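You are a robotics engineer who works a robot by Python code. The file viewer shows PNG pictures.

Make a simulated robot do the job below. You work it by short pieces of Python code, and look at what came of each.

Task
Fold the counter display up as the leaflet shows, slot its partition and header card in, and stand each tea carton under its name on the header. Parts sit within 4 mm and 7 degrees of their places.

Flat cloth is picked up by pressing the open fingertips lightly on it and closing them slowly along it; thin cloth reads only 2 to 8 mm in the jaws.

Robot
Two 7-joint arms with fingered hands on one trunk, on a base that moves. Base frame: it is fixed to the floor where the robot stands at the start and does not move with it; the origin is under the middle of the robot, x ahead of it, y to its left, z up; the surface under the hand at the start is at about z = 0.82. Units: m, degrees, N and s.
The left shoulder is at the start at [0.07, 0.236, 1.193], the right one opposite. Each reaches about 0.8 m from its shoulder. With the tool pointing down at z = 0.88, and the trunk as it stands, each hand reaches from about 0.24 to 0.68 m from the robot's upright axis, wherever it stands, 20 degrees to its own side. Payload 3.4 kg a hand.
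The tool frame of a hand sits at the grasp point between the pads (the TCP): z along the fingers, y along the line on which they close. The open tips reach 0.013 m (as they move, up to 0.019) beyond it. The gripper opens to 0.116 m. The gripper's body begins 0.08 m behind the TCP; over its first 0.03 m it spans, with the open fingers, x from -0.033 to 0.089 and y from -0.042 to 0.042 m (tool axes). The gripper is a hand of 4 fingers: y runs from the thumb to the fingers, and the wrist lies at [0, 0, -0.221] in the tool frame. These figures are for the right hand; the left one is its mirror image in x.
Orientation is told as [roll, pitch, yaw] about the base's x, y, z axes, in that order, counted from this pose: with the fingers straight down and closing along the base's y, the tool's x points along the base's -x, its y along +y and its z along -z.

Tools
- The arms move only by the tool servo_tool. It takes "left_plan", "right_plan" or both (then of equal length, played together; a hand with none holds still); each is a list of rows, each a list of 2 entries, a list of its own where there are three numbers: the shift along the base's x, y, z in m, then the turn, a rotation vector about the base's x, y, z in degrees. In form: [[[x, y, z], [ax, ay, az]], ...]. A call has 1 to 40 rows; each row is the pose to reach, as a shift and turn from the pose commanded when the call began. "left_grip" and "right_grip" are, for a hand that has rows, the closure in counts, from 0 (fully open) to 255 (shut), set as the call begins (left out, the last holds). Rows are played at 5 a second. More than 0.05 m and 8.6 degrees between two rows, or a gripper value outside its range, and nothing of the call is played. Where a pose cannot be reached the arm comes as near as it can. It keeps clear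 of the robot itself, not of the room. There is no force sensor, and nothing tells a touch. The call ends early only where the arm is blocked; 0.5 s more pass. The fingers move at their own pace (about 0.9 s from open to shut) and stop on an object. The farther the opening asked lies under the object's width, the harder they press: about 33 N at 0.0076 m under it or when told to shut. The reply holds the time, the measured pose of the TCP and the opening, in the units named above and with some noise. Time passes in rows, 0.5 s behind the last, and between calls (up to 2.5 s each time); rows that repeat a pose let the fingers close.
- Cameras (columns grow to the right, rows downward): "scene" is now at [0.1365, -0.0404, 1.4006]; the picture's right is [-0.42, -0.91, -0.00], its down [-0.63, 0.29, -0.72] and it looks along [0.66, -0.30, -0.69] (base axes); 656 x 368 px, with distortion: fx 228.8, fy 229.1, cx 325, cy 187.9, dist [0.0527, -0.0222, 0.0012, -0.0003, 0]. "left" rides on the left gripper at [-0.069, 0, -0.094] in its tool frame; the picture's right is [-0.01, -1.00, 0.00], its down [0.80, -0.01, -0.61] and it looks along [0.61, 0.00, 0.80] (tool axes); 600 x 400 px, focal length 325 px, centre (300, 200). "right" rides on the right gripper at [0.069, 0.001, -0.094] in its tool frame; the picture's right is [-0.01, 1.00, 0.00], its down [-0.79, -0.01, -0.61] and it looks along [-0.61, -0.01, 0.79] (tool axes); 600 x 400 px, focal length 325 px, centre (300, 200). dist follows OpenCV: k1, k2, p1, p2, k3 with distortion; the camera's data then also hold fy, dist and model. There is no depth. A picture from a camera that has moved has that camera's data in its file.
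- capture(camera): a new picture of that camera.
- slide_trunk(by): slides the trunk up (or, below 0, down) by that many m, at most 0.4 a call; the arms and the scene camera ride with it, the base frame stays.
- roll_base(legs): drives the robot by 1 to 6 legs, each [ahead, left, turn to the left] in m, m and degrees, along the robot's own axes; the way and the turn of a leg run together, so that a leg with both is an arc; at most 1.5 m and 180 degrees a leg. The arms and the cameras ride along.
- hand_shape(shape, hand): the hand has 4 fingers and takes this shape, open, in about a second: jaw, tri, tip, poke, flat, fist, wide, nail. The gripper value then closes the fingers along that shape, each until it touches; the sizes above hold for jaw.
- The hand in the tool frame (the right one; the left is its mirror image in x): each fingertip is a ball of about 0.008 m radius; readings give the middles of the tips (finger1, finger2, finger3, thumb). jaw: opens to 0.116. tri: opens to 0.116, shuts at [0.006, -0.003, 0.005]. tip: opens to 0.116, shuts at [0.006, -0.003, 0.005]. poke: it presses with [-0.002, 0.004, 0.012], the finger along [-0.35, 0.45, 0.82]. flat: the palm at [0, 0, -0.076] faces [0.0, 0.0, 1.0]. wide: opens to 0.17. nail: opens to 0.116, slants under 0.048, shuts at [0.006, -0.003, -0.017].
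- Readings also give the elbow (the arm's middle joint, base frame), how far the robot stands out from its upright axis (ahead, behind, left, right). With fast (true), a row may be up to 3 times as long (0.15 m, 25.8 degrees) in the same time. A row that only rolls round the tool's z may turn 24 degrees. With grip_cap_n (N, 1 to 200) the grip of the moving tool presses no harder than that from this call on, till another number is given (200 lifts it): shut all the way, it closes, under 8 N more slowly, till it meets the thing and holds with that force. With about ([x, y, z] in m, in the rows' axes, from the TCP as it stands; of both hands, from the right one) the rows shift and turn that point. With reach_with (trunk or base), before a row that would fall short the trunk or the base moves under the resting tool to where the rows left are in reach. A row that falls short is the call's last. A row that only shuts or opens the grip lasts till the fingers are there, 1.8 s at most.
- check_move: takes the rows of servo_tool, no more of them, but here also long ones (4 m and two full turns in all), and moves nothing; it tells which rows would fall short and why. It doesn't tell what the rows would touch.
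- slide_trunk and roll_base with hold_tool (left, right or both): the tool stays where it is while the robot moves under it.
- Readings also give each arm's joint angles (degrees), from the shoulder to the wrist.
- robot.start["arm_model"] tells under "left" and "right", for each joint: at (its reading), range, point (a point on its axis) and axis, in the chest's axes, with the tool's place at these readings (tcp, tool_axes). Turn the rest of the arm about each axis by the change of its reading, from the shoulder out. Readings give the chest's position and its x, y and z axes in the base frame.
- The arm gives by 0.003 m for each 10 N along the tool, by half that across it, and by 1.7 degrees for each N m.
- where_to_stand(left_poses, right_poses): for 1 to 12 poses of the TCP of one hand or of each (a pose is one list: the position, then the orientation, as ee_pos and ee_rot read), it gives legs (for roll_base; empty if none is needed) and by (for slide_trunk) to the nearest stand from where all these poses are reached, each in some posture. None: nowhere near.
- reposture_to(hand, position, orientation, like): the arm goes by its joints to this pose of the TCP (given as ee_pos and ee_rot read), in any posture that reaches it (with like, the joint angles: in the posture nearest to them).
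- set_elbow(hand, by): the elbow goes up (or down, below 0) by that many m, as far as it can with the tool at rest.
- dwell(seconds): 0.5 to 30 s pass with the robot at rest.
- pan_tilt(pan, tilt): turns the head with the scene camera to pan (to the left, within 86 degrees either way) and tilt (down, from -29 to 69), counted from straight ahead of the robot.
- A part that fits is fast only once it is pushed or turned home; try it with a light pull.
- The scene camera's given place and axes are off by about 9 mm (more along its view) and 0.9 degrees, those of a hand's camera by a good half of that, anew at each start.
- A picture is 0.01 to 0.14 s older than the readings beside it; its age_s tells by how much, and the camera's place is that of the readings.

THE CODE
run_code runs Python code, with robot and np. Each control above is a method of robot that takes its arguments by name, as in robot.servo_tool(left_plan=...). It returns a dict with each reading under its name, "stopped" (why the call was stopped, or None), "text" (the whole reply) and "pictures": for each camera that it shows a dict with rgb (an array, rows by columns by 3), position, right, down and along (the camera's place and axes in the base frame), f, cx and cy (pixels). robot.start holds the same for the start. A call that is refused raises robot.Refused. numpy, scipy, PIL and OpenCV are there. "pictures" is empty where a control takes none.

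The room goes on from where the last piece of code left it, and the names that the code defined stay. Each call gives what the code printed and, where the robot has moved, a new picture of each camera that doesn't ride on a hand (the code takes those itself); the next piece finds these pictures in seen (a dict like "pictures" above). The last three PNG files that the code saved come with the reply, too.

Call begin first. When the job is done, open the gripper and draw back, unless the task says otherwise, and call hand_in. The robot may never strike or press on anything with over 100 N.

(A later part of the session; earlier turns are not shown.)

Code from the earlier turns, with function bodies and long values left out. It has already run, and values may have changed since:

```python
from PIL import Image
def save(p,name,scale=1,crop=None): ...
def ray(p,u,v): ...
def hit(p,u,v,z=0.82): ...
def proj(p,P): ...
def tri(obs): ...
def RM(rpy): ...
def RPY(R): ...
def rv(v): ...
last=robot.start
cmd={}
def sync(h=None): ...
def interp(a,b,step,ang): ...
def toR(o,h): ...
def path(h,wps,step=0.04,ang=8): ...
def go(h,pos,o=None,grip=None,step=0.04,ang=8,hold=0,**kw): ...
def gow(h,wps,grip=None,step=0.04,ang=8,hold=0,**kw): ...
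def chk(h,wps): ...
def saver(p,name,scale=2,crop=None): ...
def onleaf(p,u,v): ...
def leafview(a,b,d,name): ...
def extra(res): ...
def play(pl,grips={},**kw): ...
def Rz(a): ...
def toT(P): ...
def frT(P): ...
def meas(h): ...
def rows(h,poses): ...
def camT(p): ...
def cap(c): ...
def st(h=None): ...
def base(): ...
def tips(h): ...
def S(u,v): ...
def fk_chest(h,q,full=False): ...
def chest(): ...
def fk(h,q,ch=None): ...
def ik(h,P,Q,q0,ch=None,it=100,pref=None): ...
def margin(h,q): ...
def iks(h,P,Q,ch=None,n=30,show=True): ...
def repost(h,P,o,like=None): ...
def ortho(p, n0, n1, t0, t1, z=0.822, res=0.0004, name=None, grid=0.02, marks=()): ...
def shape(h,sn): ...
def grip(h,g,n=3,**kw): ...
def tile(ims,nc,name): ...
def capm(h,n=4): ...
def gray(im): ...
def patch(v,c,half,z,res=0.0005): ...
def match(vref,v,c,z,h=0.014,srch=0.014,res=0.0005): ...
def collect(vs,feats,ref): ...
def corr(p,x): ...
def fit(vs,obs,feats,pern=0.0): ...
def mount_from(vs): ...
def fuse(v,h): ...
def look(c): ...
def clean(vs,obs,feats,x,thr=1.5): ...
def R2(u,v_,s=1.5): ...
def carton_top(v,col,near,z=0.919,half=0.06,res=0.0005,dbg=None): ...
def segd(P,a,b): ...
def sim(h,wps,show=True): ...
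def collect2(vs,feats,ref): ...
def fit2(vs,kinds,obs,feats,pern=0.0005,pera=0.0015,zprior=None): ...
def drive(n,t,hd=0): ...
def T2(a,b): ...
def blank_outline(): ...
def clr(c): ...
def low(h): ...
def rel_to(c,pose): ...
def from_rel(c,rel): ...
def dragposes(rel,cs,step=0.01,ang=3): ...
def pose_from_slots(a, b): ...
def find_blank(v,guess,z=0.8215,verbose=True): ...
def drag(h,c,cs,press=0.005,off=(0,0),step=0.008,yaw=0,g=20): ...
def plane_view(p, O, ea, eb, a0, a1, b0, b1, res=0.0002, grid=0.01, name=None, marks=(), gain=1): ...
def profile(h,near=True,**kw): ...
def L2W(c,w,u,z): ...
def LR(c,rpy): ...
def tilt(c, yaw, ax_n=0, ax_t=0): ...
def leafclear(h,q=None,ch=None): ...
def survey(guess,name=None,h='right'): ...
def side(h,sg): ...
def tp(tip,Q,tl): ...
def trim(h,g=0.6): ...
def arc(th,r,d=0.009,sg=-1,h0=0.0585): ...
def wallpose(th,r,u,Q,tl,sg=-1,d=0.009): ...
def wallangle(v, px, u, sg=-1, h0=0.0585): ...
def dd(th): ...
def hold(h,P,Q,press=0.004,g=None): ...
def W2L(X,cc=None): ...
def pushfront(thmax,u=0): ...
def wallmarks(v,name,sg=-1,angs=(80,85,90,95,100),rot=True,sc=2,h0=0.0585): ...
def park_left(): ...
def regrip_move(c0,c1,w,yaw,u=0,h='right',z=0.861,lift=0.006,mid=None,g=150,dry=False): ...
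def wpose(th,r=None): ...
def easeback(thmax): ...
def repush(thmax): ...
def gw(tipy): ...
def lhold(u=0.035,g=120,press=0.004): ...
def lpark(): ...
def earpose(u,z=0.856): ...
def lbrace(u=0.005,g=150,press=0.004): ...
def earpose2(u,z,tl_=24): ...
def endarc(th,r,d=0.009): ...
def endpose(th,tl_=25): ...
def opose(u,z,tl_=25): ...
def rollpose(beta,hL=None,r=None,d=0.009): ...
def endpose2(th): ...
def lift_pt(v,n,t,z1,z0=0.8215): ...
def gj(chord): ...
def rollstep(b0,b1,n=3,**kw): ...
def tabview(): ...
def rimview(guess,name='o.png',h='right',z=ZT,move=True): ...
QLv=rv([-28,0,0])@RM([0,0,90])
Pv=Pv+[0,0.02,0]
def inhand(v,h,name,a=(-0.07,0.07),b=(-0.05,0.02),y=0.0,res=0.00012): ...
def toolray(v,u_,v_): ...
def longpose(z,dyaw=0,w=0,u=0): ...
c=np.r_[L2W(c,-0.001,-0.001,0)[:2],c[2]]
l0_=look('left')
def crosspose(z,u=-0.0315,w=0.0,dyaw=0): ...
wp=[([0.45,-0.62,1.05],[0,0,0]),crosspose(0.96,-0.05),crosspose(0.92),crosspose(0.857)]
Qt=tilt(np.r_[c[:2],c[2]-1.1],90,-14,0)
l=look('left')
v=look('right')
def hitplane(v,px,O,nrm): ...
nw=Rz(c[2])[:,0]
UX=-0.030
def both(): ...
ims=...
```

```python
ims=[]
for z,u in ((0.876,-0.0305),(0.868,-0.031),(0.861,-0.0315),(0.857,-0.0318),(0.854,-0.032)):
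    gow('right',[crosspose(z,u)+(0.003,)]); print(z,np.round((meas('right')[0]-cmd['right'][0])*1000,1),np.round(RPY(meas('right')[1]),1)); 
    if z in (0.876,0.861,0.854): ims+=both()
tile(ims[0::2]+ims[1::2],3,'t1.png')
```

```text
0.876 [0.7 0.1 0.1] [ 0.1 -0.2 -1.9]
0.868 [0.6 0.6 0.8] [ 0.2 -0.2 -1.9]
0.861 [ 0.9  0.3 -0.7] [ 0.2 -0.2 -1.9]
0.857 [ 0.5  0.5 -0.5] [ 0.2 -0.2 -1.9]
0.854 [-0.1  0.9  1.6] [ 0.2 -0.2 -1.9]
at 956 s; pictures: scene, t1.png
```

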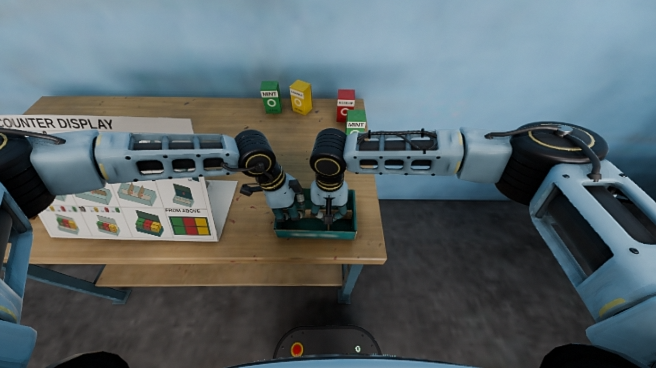

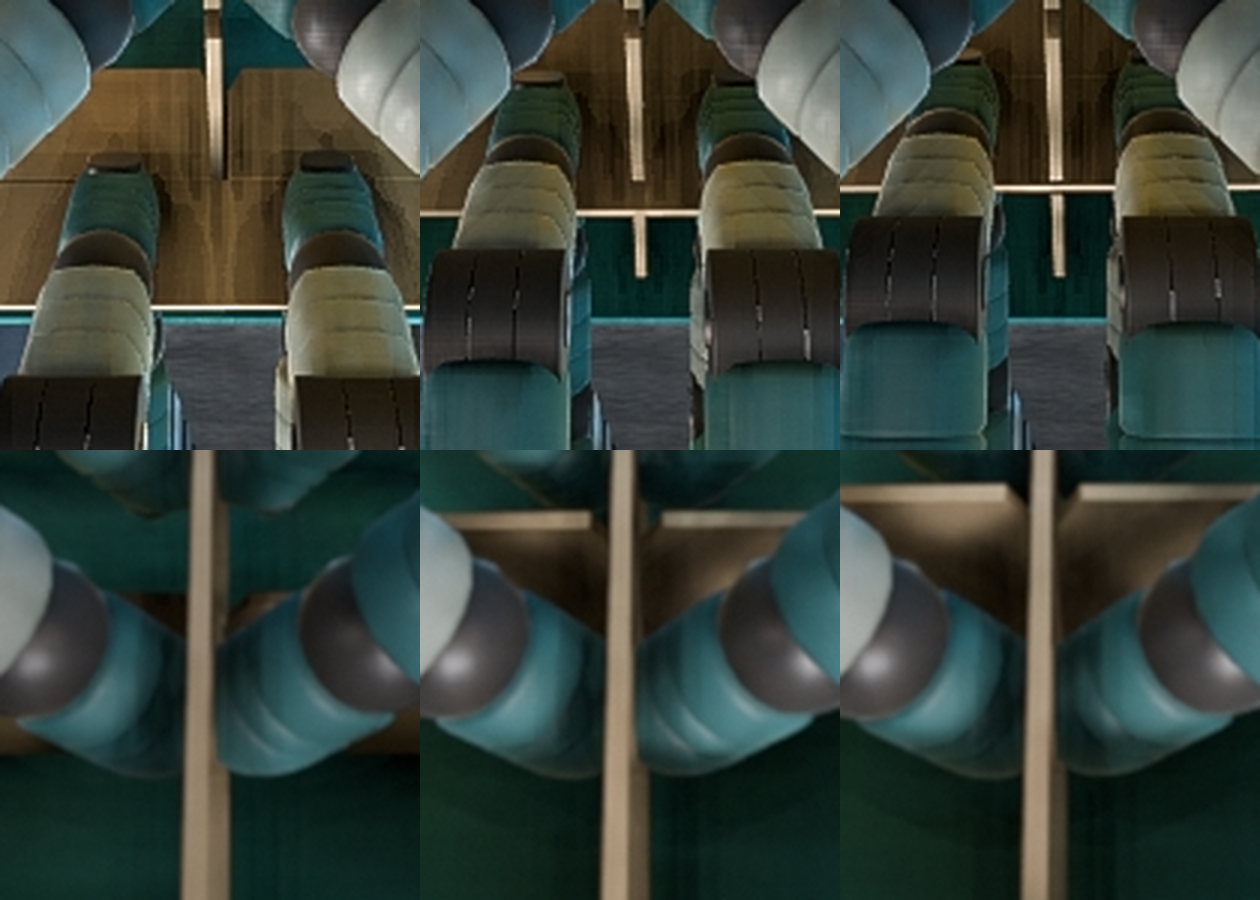

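```python
gow('right',[crosspose(0.853,-0.032)]); grip('right',228,n=2)
gow('right',[crosspose(0.93,-0.032)+(0.015,),([0.45,-0.64,1.03],[0,0,0])])
grip('left',232,n=2); p0,Q0=cmd['left']; go('left',p0+[0,0,0.05],step=0.012)
lpark()
v=rimview(c)
```

```text
at 970 s; pictures: scene, o.png
```

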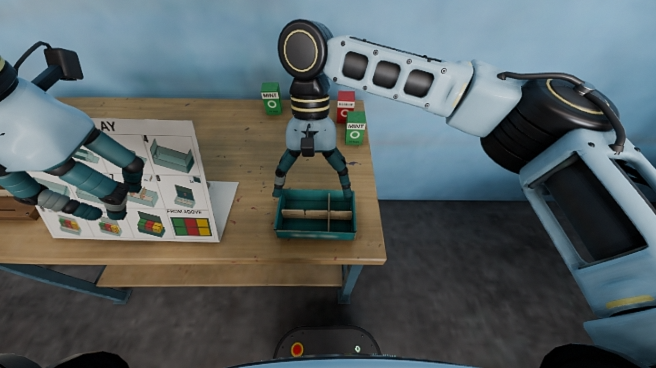

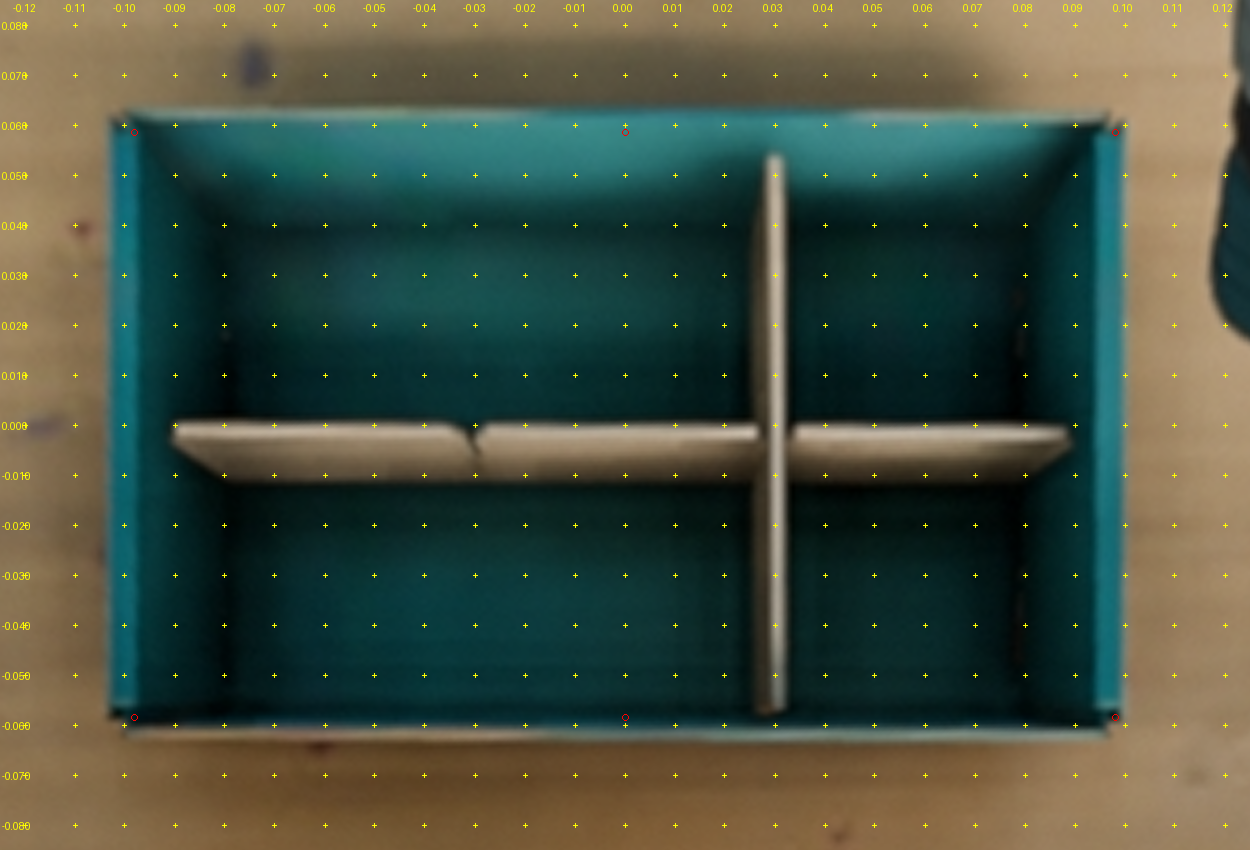

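```python
c=np.r_[L2W(c,0.0,0.001,0)[:2],c[2]]; ctray=c.copy()
play({'right':path('right',[([0.39,-0.72,1.14],[0,0,0])]),'left':path('left',[([0.38,-0.27,1.16],[0,0,0])])})
drive(0.09,0.37)
Qs=RM([0,0,89.4]); Ps=np.array([0.5535,0.3755,0.8610])
ok,cl=sim('right',[([0.47,0.37,1.03],Qs),(Ps,Qs)]); assert ok
go('right',[0.47,0.37,1.03],Qs,grip=205); trim('right')
go('right',Ps+[0,0,0.06]); trim('right'); go('right',Ps+[0,0,0.025],step=0.015); trim('right',0.4)
go('right',Ps,step=0.012); st('right')
v=look('right'); saver(v,'r.png',1.5)
```

```text
base (array([0.0818, 0.3788]), 1.9000000000000004, 1.1963)
ok True margin 7 {'fore': 0.054, 'upper': 0.098, 'hand': 0.128, 'cam': 0.098, 'fing': 0.057} q [  78.   17.  -95.   83.   79.  -81. -109.]
right [0.5552 0.3753 0.8611] [ 0.   0.1 89.1] w 0.0219 err [ 1.7 -0.2  0.1] J [77.7, 16.8, -94.6, 84.1, 78.9, -80.7, -108.7] elb [0.426 0.104 1.139] t 985.5
at 986 s; pictures: scene, r.png
```

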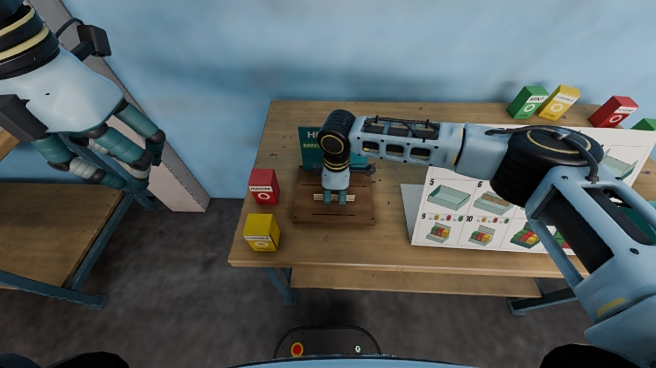

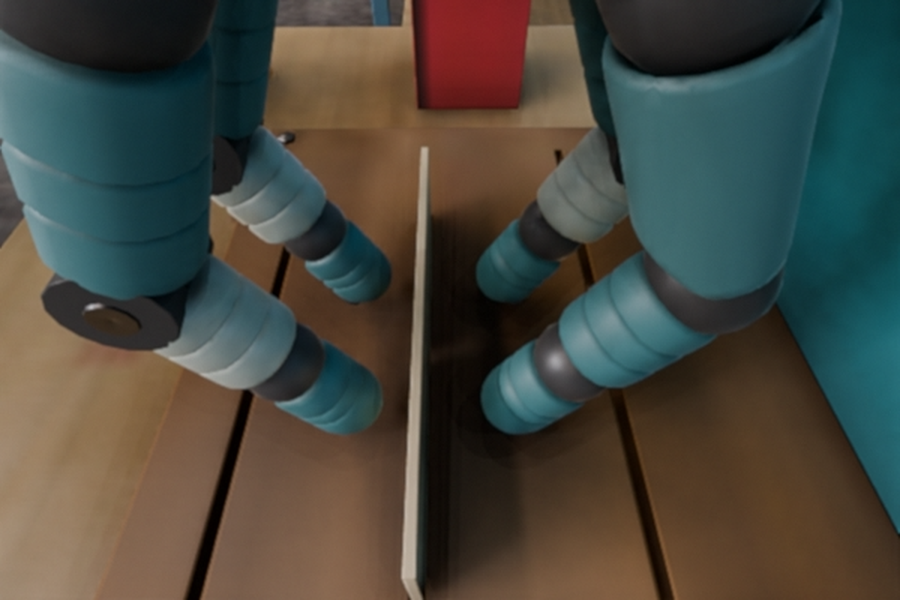

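```python
go('right',Ps+[-0.0008,0,0])
grip('right',255,n=4,grip_cap_n=18); print(last['right_fingertips'],last['right_grip_width'])
go('right',Ps+[-0.0008,0,0.035],step=0.006); st('right')
v=look('right'); saver(v,'r.png',1.5)
gow('right',[([0.50,0.37,0.97],None),([0.42,0.33,1.0],[0,0,0])]); trim('right'); go('right',[0.42,0.33,1.0],[0,0,0])
shape('left','wide')
gow('left',[(Pv+[0,0.08,0.05],QLv),(Pv,QLv)]); st()
l=look('left'); inhand(l,'right','o.png',y=0.001)
go('right',[0.40,0.14,1.14],[0,0,0])
go('left',[0.56,0.42,1.12],[0,0,89.4]); l1=look('left'); save(l1,'l.png',1.5); st('left')
```

```text
[[0.0195, 0.0064, 0.0037], [-0.019, 0.0071, 0.0041], [-0.0191, -0.0047, 0.0034], [0.0175, -0.0047, 0.0039]] 0.0
right [0.5525 0.3744 0.8961] [ 0.1 -0.1 89.1] w 0.0 err [-0.2 -1.1  0.1] J [80.4, 17.9, -92.1, 87.1, 81.0, -84.4, -107.5] elb [0.427 0.099 1.149] t 989.4
left [0.4195 0.4454 1.0074] [ 0.5 27.9 90.2] w 0.1701 err [-0.5  0.5 -2. ] J [97.4, 56.0, -96.0, 133.5, -78.7, 60.5, 73.2] elb [0.316 0.833 1.215] t 998.3
right [0.4184 0.3288 1.0002] [ 0.2 -0.1  0.3] w 0.0 err [-1.6 -1.2  0.2] J [88.6, 34.0, -83.9, 125.9, 92.0, -94.7, 3.5] elb [0.406 0.023 1.195] t 998.3
left [0.5585 0.4206 1.1216] [ 0.6 -0.1 89.5] w 0.1701 err [-1.5  0.6  1.6] J [112.3, 16.4, -93.8, 79.9, -68.9, 96.5, 61.7] elb [0.397 0.676 1.303] t 1001.8
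at 1002 s; pictures: scene, r.png, o.png, l.png
```

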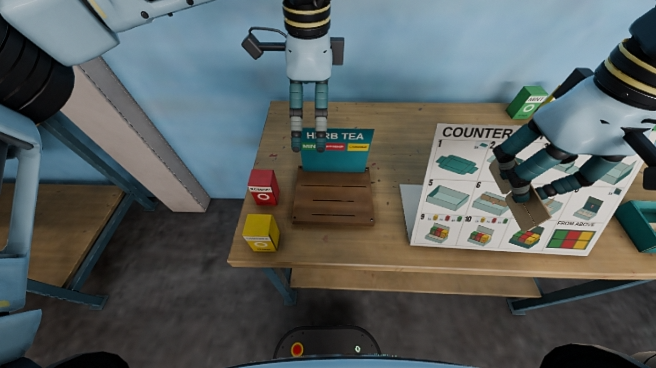

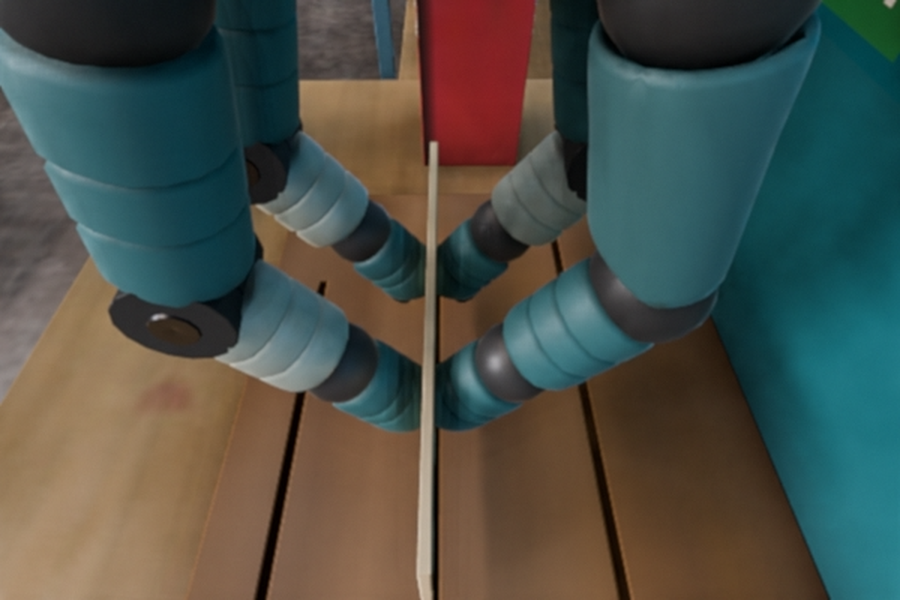

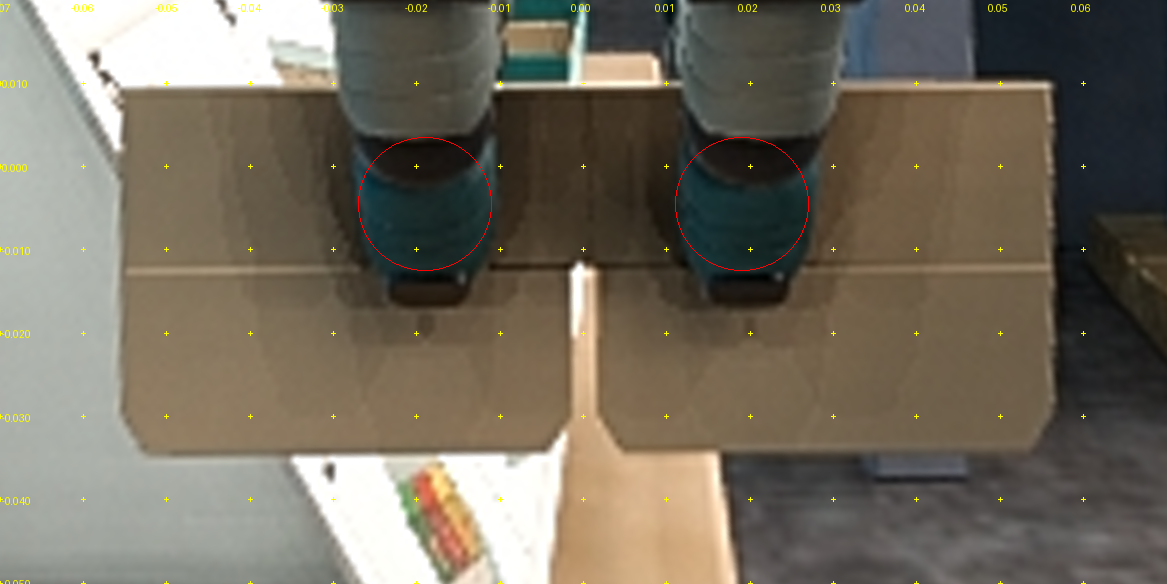

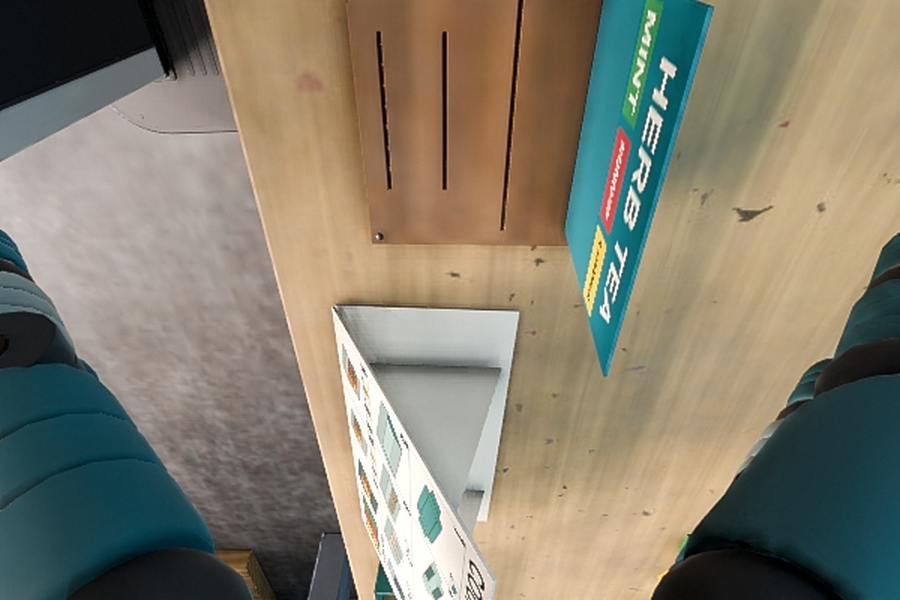

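```python
go('left',[0.645,0.43,1.10],[0,0,89.4]); l2=look('left'); save(l2,'l.png',1.5); st('left')
```

```text
left [0.645  0.4292 1.1003] [ 0.6 -0.1 89.4] w 0.1701 err [-0.  -0.8  0.3] J [107.2, 4.7, -96.5, 50.6, -73.3, 97.4, 43.6] elb [0.408 0.619 1.278] t 1003.0
at 1003 s; pictures: scene, l.png
```

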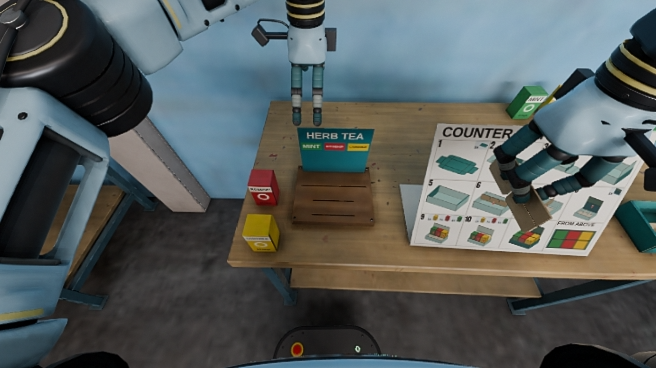

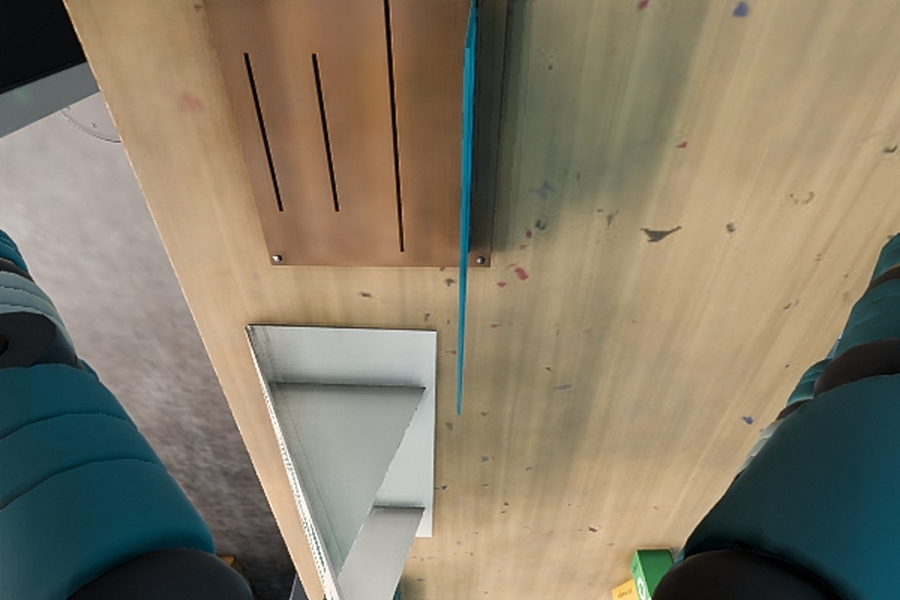

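```python
HL,e1=tri([(l1,711/1.5,7/1.5),(l2,469/1.5,47/1.5)]); HR,e2=tri([(l1,606/1.5,376/1.5),(l2,459/1.5,414/1.5)]); print(HL,e1,HR,e2)
shape('left','jaw')
top=(HL+HR)/2; lean=np.degrees(np.arctan2(top[0]-0.6575,top[2]-0.84)); print(top,lean)
Qh=Rz(-0.6)@rv([0,lean,0])@RM([0,0,90]); up=-Qh[:,2]
Ph=np.array([top[0],0.3748,top[2]])-up*0.0135
ok,cl=sim('left',[(Ph+up*0.06,Qh),(Ph,Qh),(Ph+[0,0,0.04],Qh)]); assert ok
go('left',Ph+up*0.06,Qh,grip=200); trim('left'); go('left',Ph+up*0.035); trim('left',0.4); go('left',Ph,step=0.012); st('left')
l=look('left'); save(l,'l.png',1.5)
```

```text
[0.6507 0.4671 1.0121] [array([ 0. , -0.1]), array([0. , 0.1])] [0.6481 0.2805 1.014 ] [array([-0.1, -0.3]), array([0.1, 0.4])]
[0.6494 0.3738 1.013 ] -2.6839933276924017
ok True margin 19 {'fore': 0.196, 'upper': 0.403, 'hand': 0.16, 'cam': 0.257, 'fing': 0.164} q [101.  -4. -99.  47. -77.  89.  47.]
left [0.6502 0.3748 0.9985] [-2.4 -0.2 89.3] w 0.0244 err [ 0.2 -0.  -1.1] J [97.9, -2.5, -100.7, 49.1, -78.7, 85.4, 48.3] elb [0.417 0.587 1.232] t 1007.9
at 1008 s; pictures: scene, l.png
```

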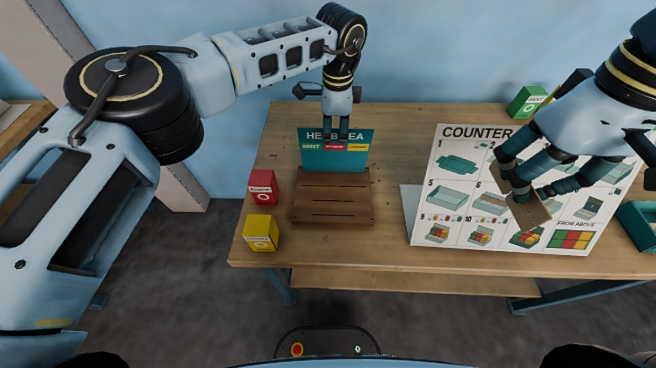

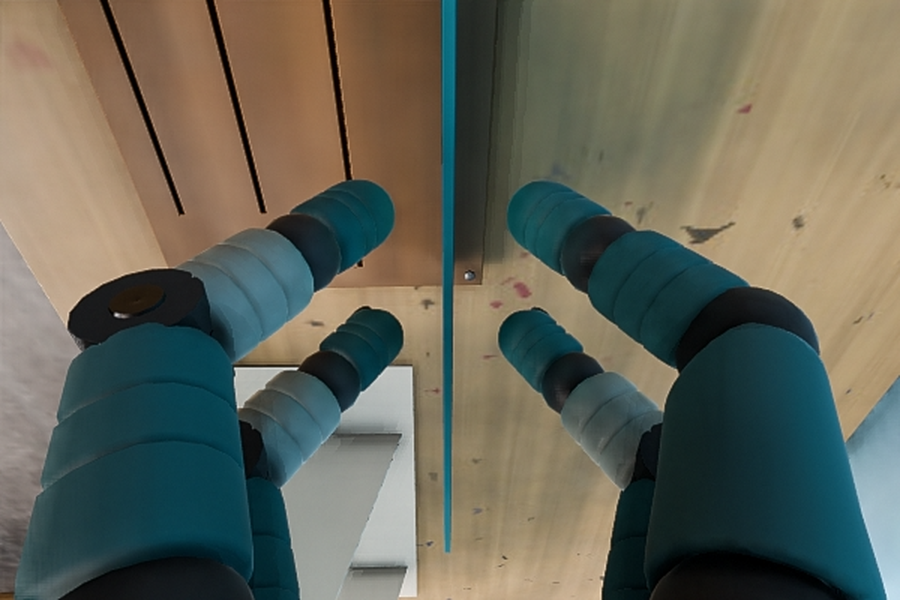

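```python
go('left',Ph+[-0.0005,0,0])
grip('left',255,n=4,grip_cap_n=22); print(last['left_fingertips'])
go('left',Ph+up*0.03,step=0.005); st('left')
l=look('left'); save(l,'l.png',1.5)
gow('left',[(Ph+up*0.07,None,0.015),([0.50,0.45,1.15],[0,0,90],0.025),([0.40,0.56,1.16],[0,0,90],0.025)]); st('left')
l=look('left'); save(l,'l2.png',1.5)
```

```text
[[-0.019, 0.0055, 0.0043], [0.0193, 0.0059, 0.0046], [0.0191, -0.006, 0.0038], [-0.018, -0.0064, 0.0037]]
left [0.6477 0.3758 1.029 ] [-2.4 -0.2 89.5] w 0.0 err [-0.9  1.  -0.5] J [100.8, -2.2, -99.2, 49.4, -77.6, 88.3, 48.4] elb [0.416 0.589 1.246] t 1011.6
left [0.3994 0.5607 1.1616] [-0.   0.1 90.1] w 0.0 err [-0.6  0.7  1.6] J [123.9, 55.9, -86.9, 125.3, -55.8, 103.2, 72.3] elb [0.288 0.833 1.297] t 1015.7
at 1016 s; pictures: scene, l.png, l2.png
```

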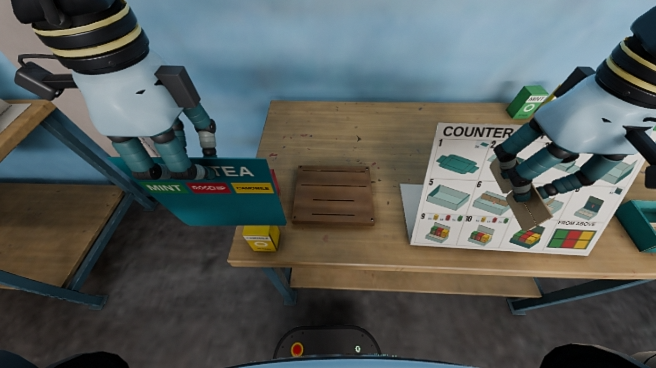

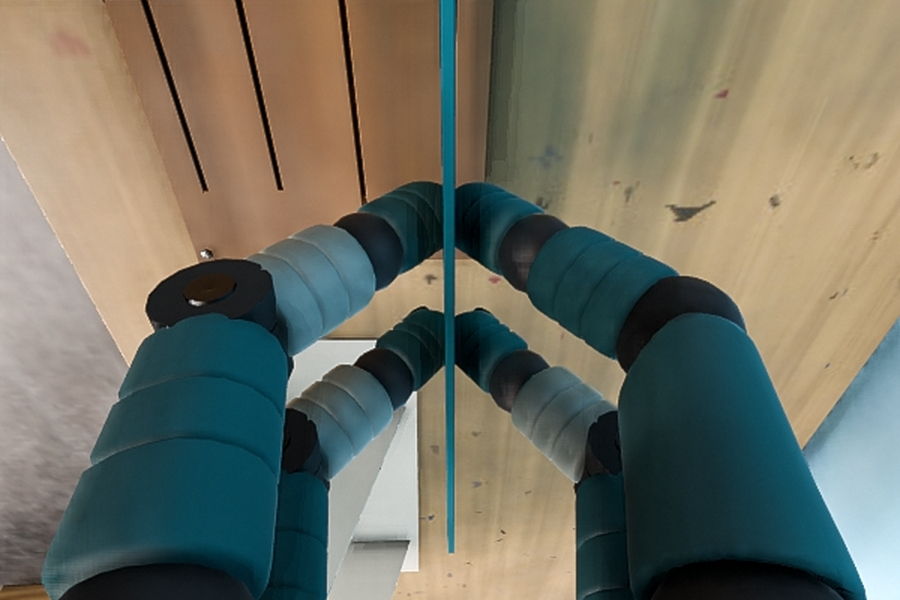

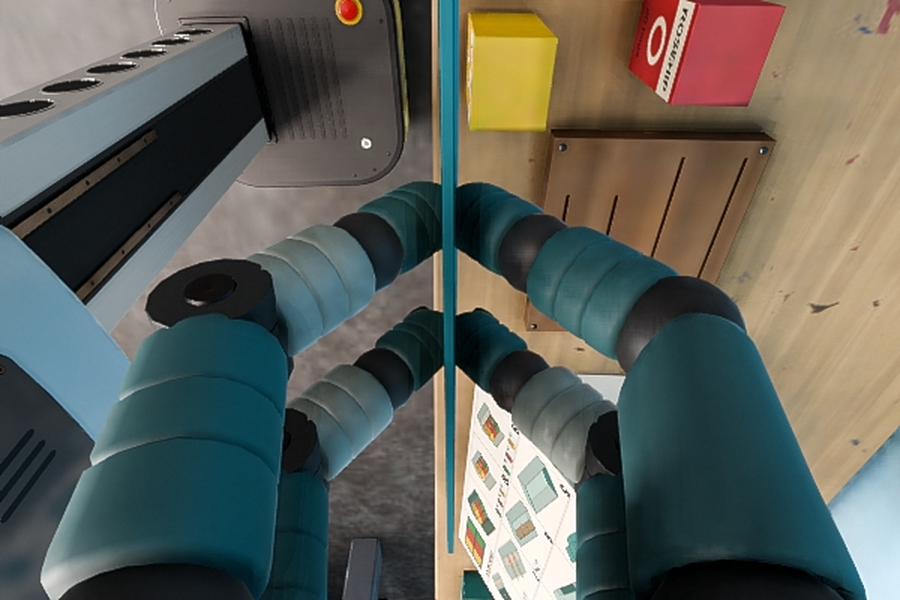

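```python
drive(0.06,-0.47)
if abs(base()[0][0]-0.06)>0.02: drive(0.06,-0.47)
st()
c=ctray.copy()
def crosspose(z,u=0.0315,w=0.0,dyaw=0): 
    Q=tilt(c,dyaw); return (L2W(c,w,u,z)-Q@np.array([-0.0002,0,0]),Q)
wp=[([0.45,-0.58,1.05],[0,0,0]),crosspose(0.97),crosspose(0.92),crosspose(0.857)]
ok,cl=sim('right',wp); r_=chk('right',wp); assert ok and 'every row' in r_['text']
gow('right',wp[:2]); trim('right'); gow('right',[crosspose(0.945,0.01)+(0.02,)]); trim('right',0.5)
v=rimview(c,'o.png',move=False,z=0.865); saver(v,'r.png',2); st('right')
```

```text
base (array([ 0.0639, -0.4731]), 0.10000000000000142, 1.1979)
left [ 0.3828 -0.3041  1.1614] [ 0.1  0.1 88.2] w 0.0 err [0. 0. 0.] J [123.9, 55.8, -87.0, 125.3, -55.8, 103.2, 72.3] elb [ 0.276 -0.027  1.298] t 1020.9
right [ 0.3684 -0.7239  1.1394] [ 0.4  0.1 -1.7] w 0.0 err [0. 0. 0.] J [98.3, 72.5, -61.7, 132.2, 118.1, -113.8, -21.9] elb [ 0.235 -0.965  1.227] t 1020.9
ok True margin 4 {'fore': 0.171, 'upper': 0.471, 'hand': 0.163, 'cam': 0.197, 'fing': 0.108} q [ 75.  13. -94.  88.  76. -82. -11.]
every row is in reach
right fingertips at the last pose, as now bent (base frame): [[0.315, -0.564, 0.854], [0.351, -0.576, 0.854], [0.347, -0.588, 0.854], [0.312, -0.576, 0.854]]
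right [ 0.4865 -0.476   0.9452] [-0.3 -0.1 -1.9] w 0.0 err [0.6 0.5 0.1] J [83.0, 18.5, -87.0, 97.8, 83.4, -91.7, -9.1] elb [ 0.4   -0.772  1.161] t 1024.4
at 1024 s; pictures: scene, o.png, r.png
```

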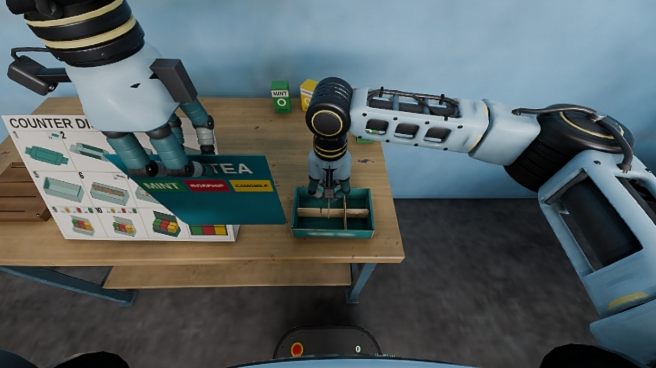

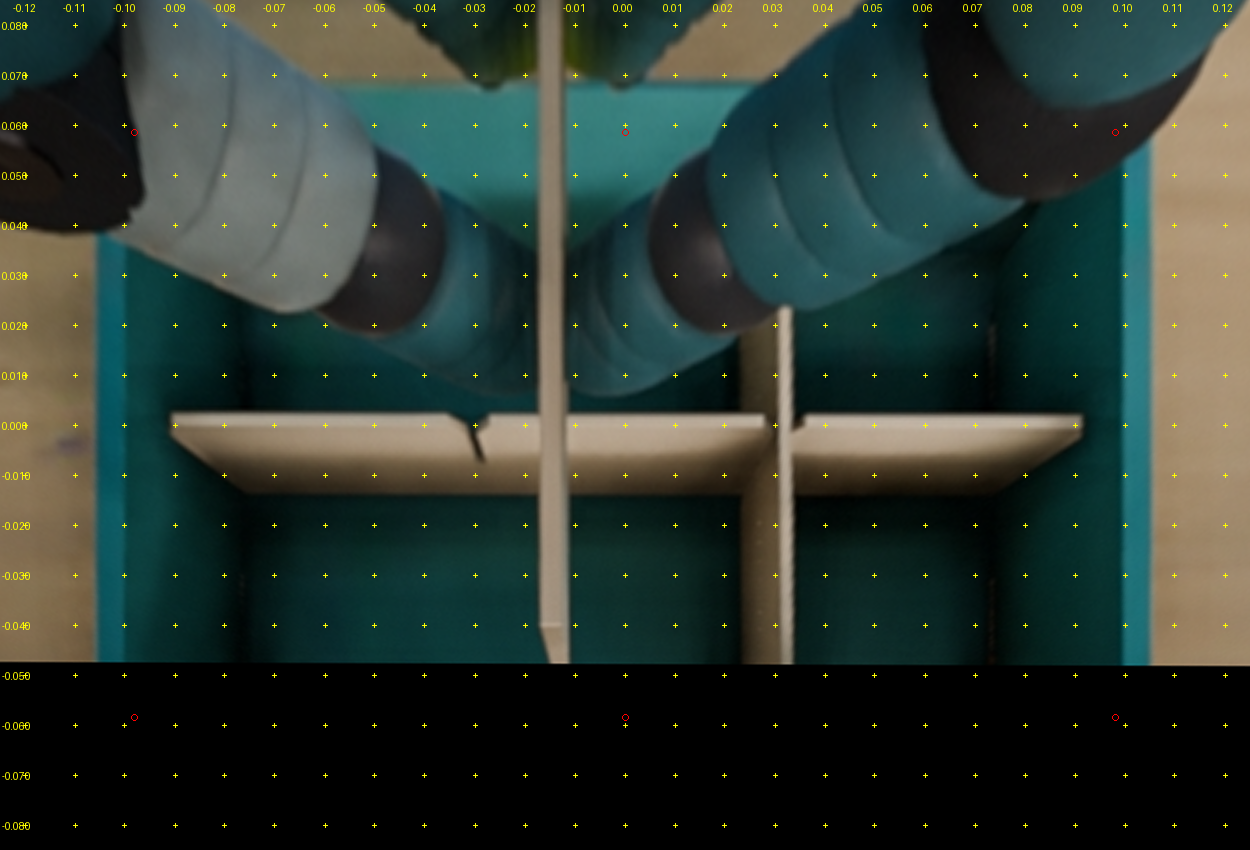

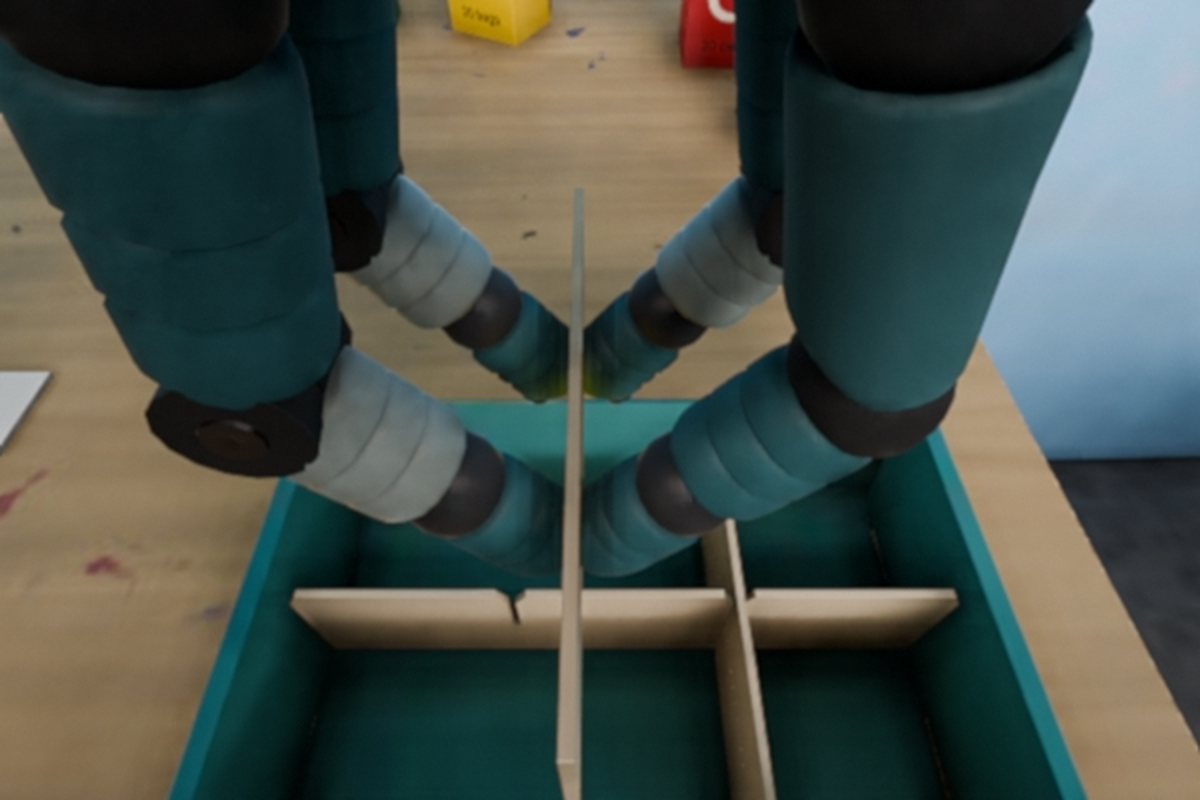

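```python
gow('right',[crosspose(0.92,0.032,0.001)+(0.015,)]); trim('right',0.4); gow('right',[crosspose(0.908,0.032,0.001)+(0.006,)])
ims=[]
def rv_(): return Image.fromarray(look('right')['rgb']).rotate(180).crop((130,150,470,400)).resize((680,500),Image.LANCZOS)
for z in (0.899,0.890,0.881,0.874,0.867):
    gow('right',[crosspose(z,0.032,0.001)+(0.003,)]); e=(meas('right')[0]-cmd['right'][0])*1000; print(z,np.round(e,1),np.round(RPY(meas('right')[1]),1))
    if z!=0.881: ims.append(rv_())
    if e[2]>2.8: break
tile(ims,2,'t1.png')
```

```text
0.899 [-0.5 -1.   0.1] [ 0.3  0.1 -1.9]
0.89 [0.2 1.4 0.4] [ 0.2  0.1 -1.9]
0.881 [-0.   0.7  0.7] [ 0.3  0.1 -1.9]
0.874 [-1.5  0.4  0.4] [ 0.3  0.1 -1.9]
0.867 [ 1.5 -0.4 -0.1] [ 0.3  0.1 -1.9]
at 1032 s; pictures: scene, t1.png
```

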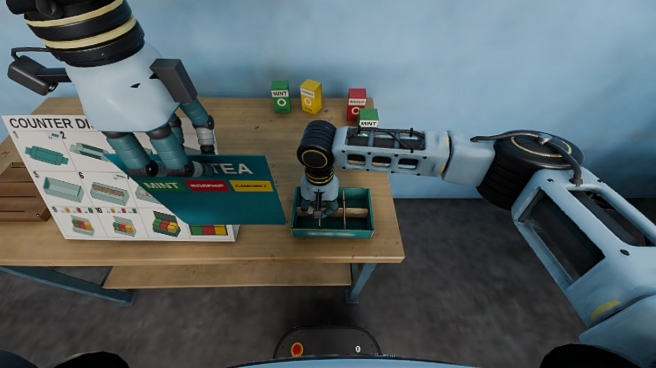

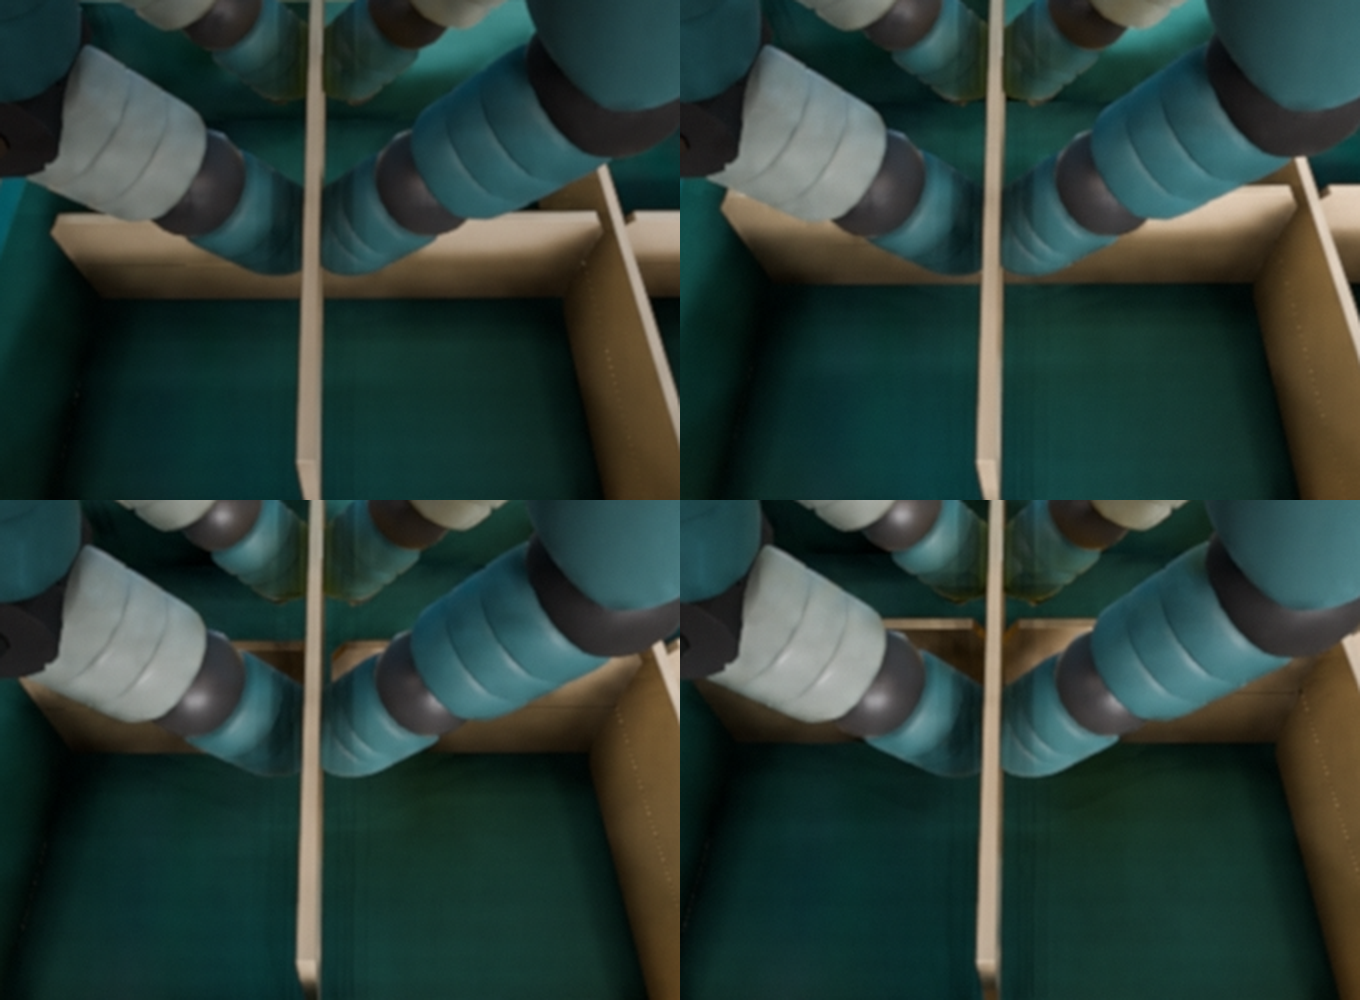

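```python
for z,w in ((0.860,0.001),(0.857,-0.0005),(0.8565,-0.002),(0.853,-0.002)):
    gow('right',[crosspose(z,0.0315,w)+(0.003,)]); e=(meas('right')[0]-cmd['right'][0])*1000; print(z,np.round(e,1))
grip('right',228,n=2)
gow('right',[crosspose(0.93,0.0315,-0.002)+(0.015,)])
shape('right','wide')
go('right',L2W(c,0.02,0,1.0),tilt(c,0,0,25)); v=rimview(c,move=False,z=0.865); st('right')
```

```text
0.86 [-0.   1.2 -0.3]
0.857 [-0.4  1.1  0.3]
0.8565 [ 0.5 -0.2 -0.7]
0.853 [ 1.6 -0.4  1.7]
right [ 0.5059 -0.4868  1.001 ] [-0.  24.9 -2.4] w 0.1686 err [0.8 0.8 1. ] J [86.1, 9.8, -81.8, 67.0, 105.6, -107.4, -26.7] elb [ 0.405 -0.728  1.178] t 1040.5
at 1040 s; pictures: scene, o.png
```

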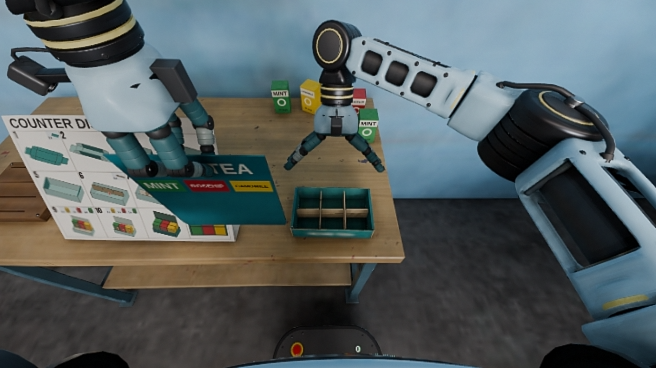

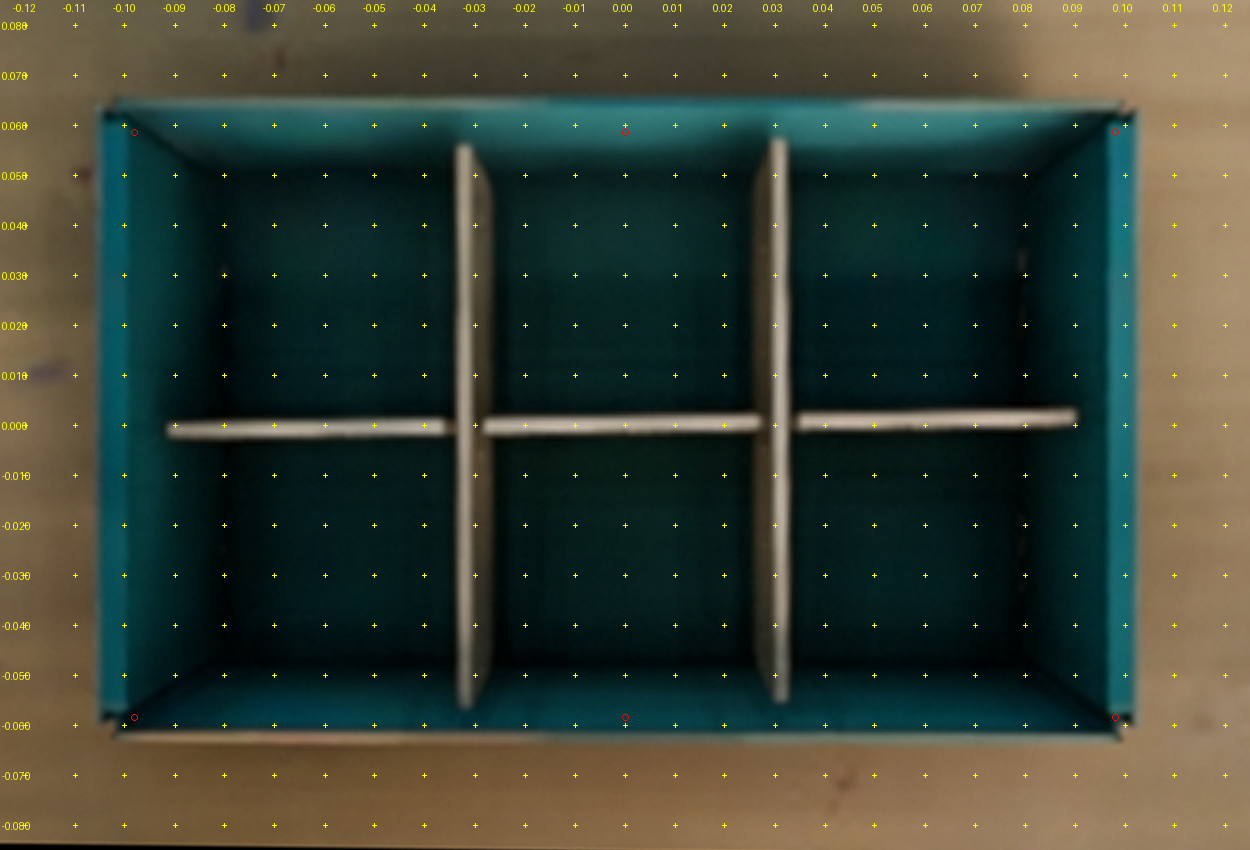

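```python
st(); print(base(), c)
```

```text
left [ 0.3822 -0.3002  1.1604] [ 0.   0.2 88.2] w 0.0 err [-0.7  3.9 -1. ] J [124.5, 55.6, -86.5, 124.7, -55.0, 103.8, 72.3] elb [ 0.277 -0.029  1.295] t 1040.5
right [ 0.5059 -0.4868  1.001 ] [-0.  24.9 -2.4] w 0.1686 err [0.8 0.8 1. ] J [86.1, 9.8, -81.8, 67.0, 105.6, -107.4, -26.7] elb [ 0.405 -0.728  1.178] t 1040.5
(array([ 0.0639, -0.473 ]), 0.10000000000000142, 1.1915) [ 0.4852 -0.487  -2.05  ]
at 1040 s; pictures: none, as the robot has not moved
```

```python
vs=look('scene');save(vs,'s.png',2)
vr=look('right');saver(vr,'r.png',2)
vl=look('left');save(vl,'l.png',1.5)
```

```text
at 1040 s; pictures: s.png, r.png, l.png
```

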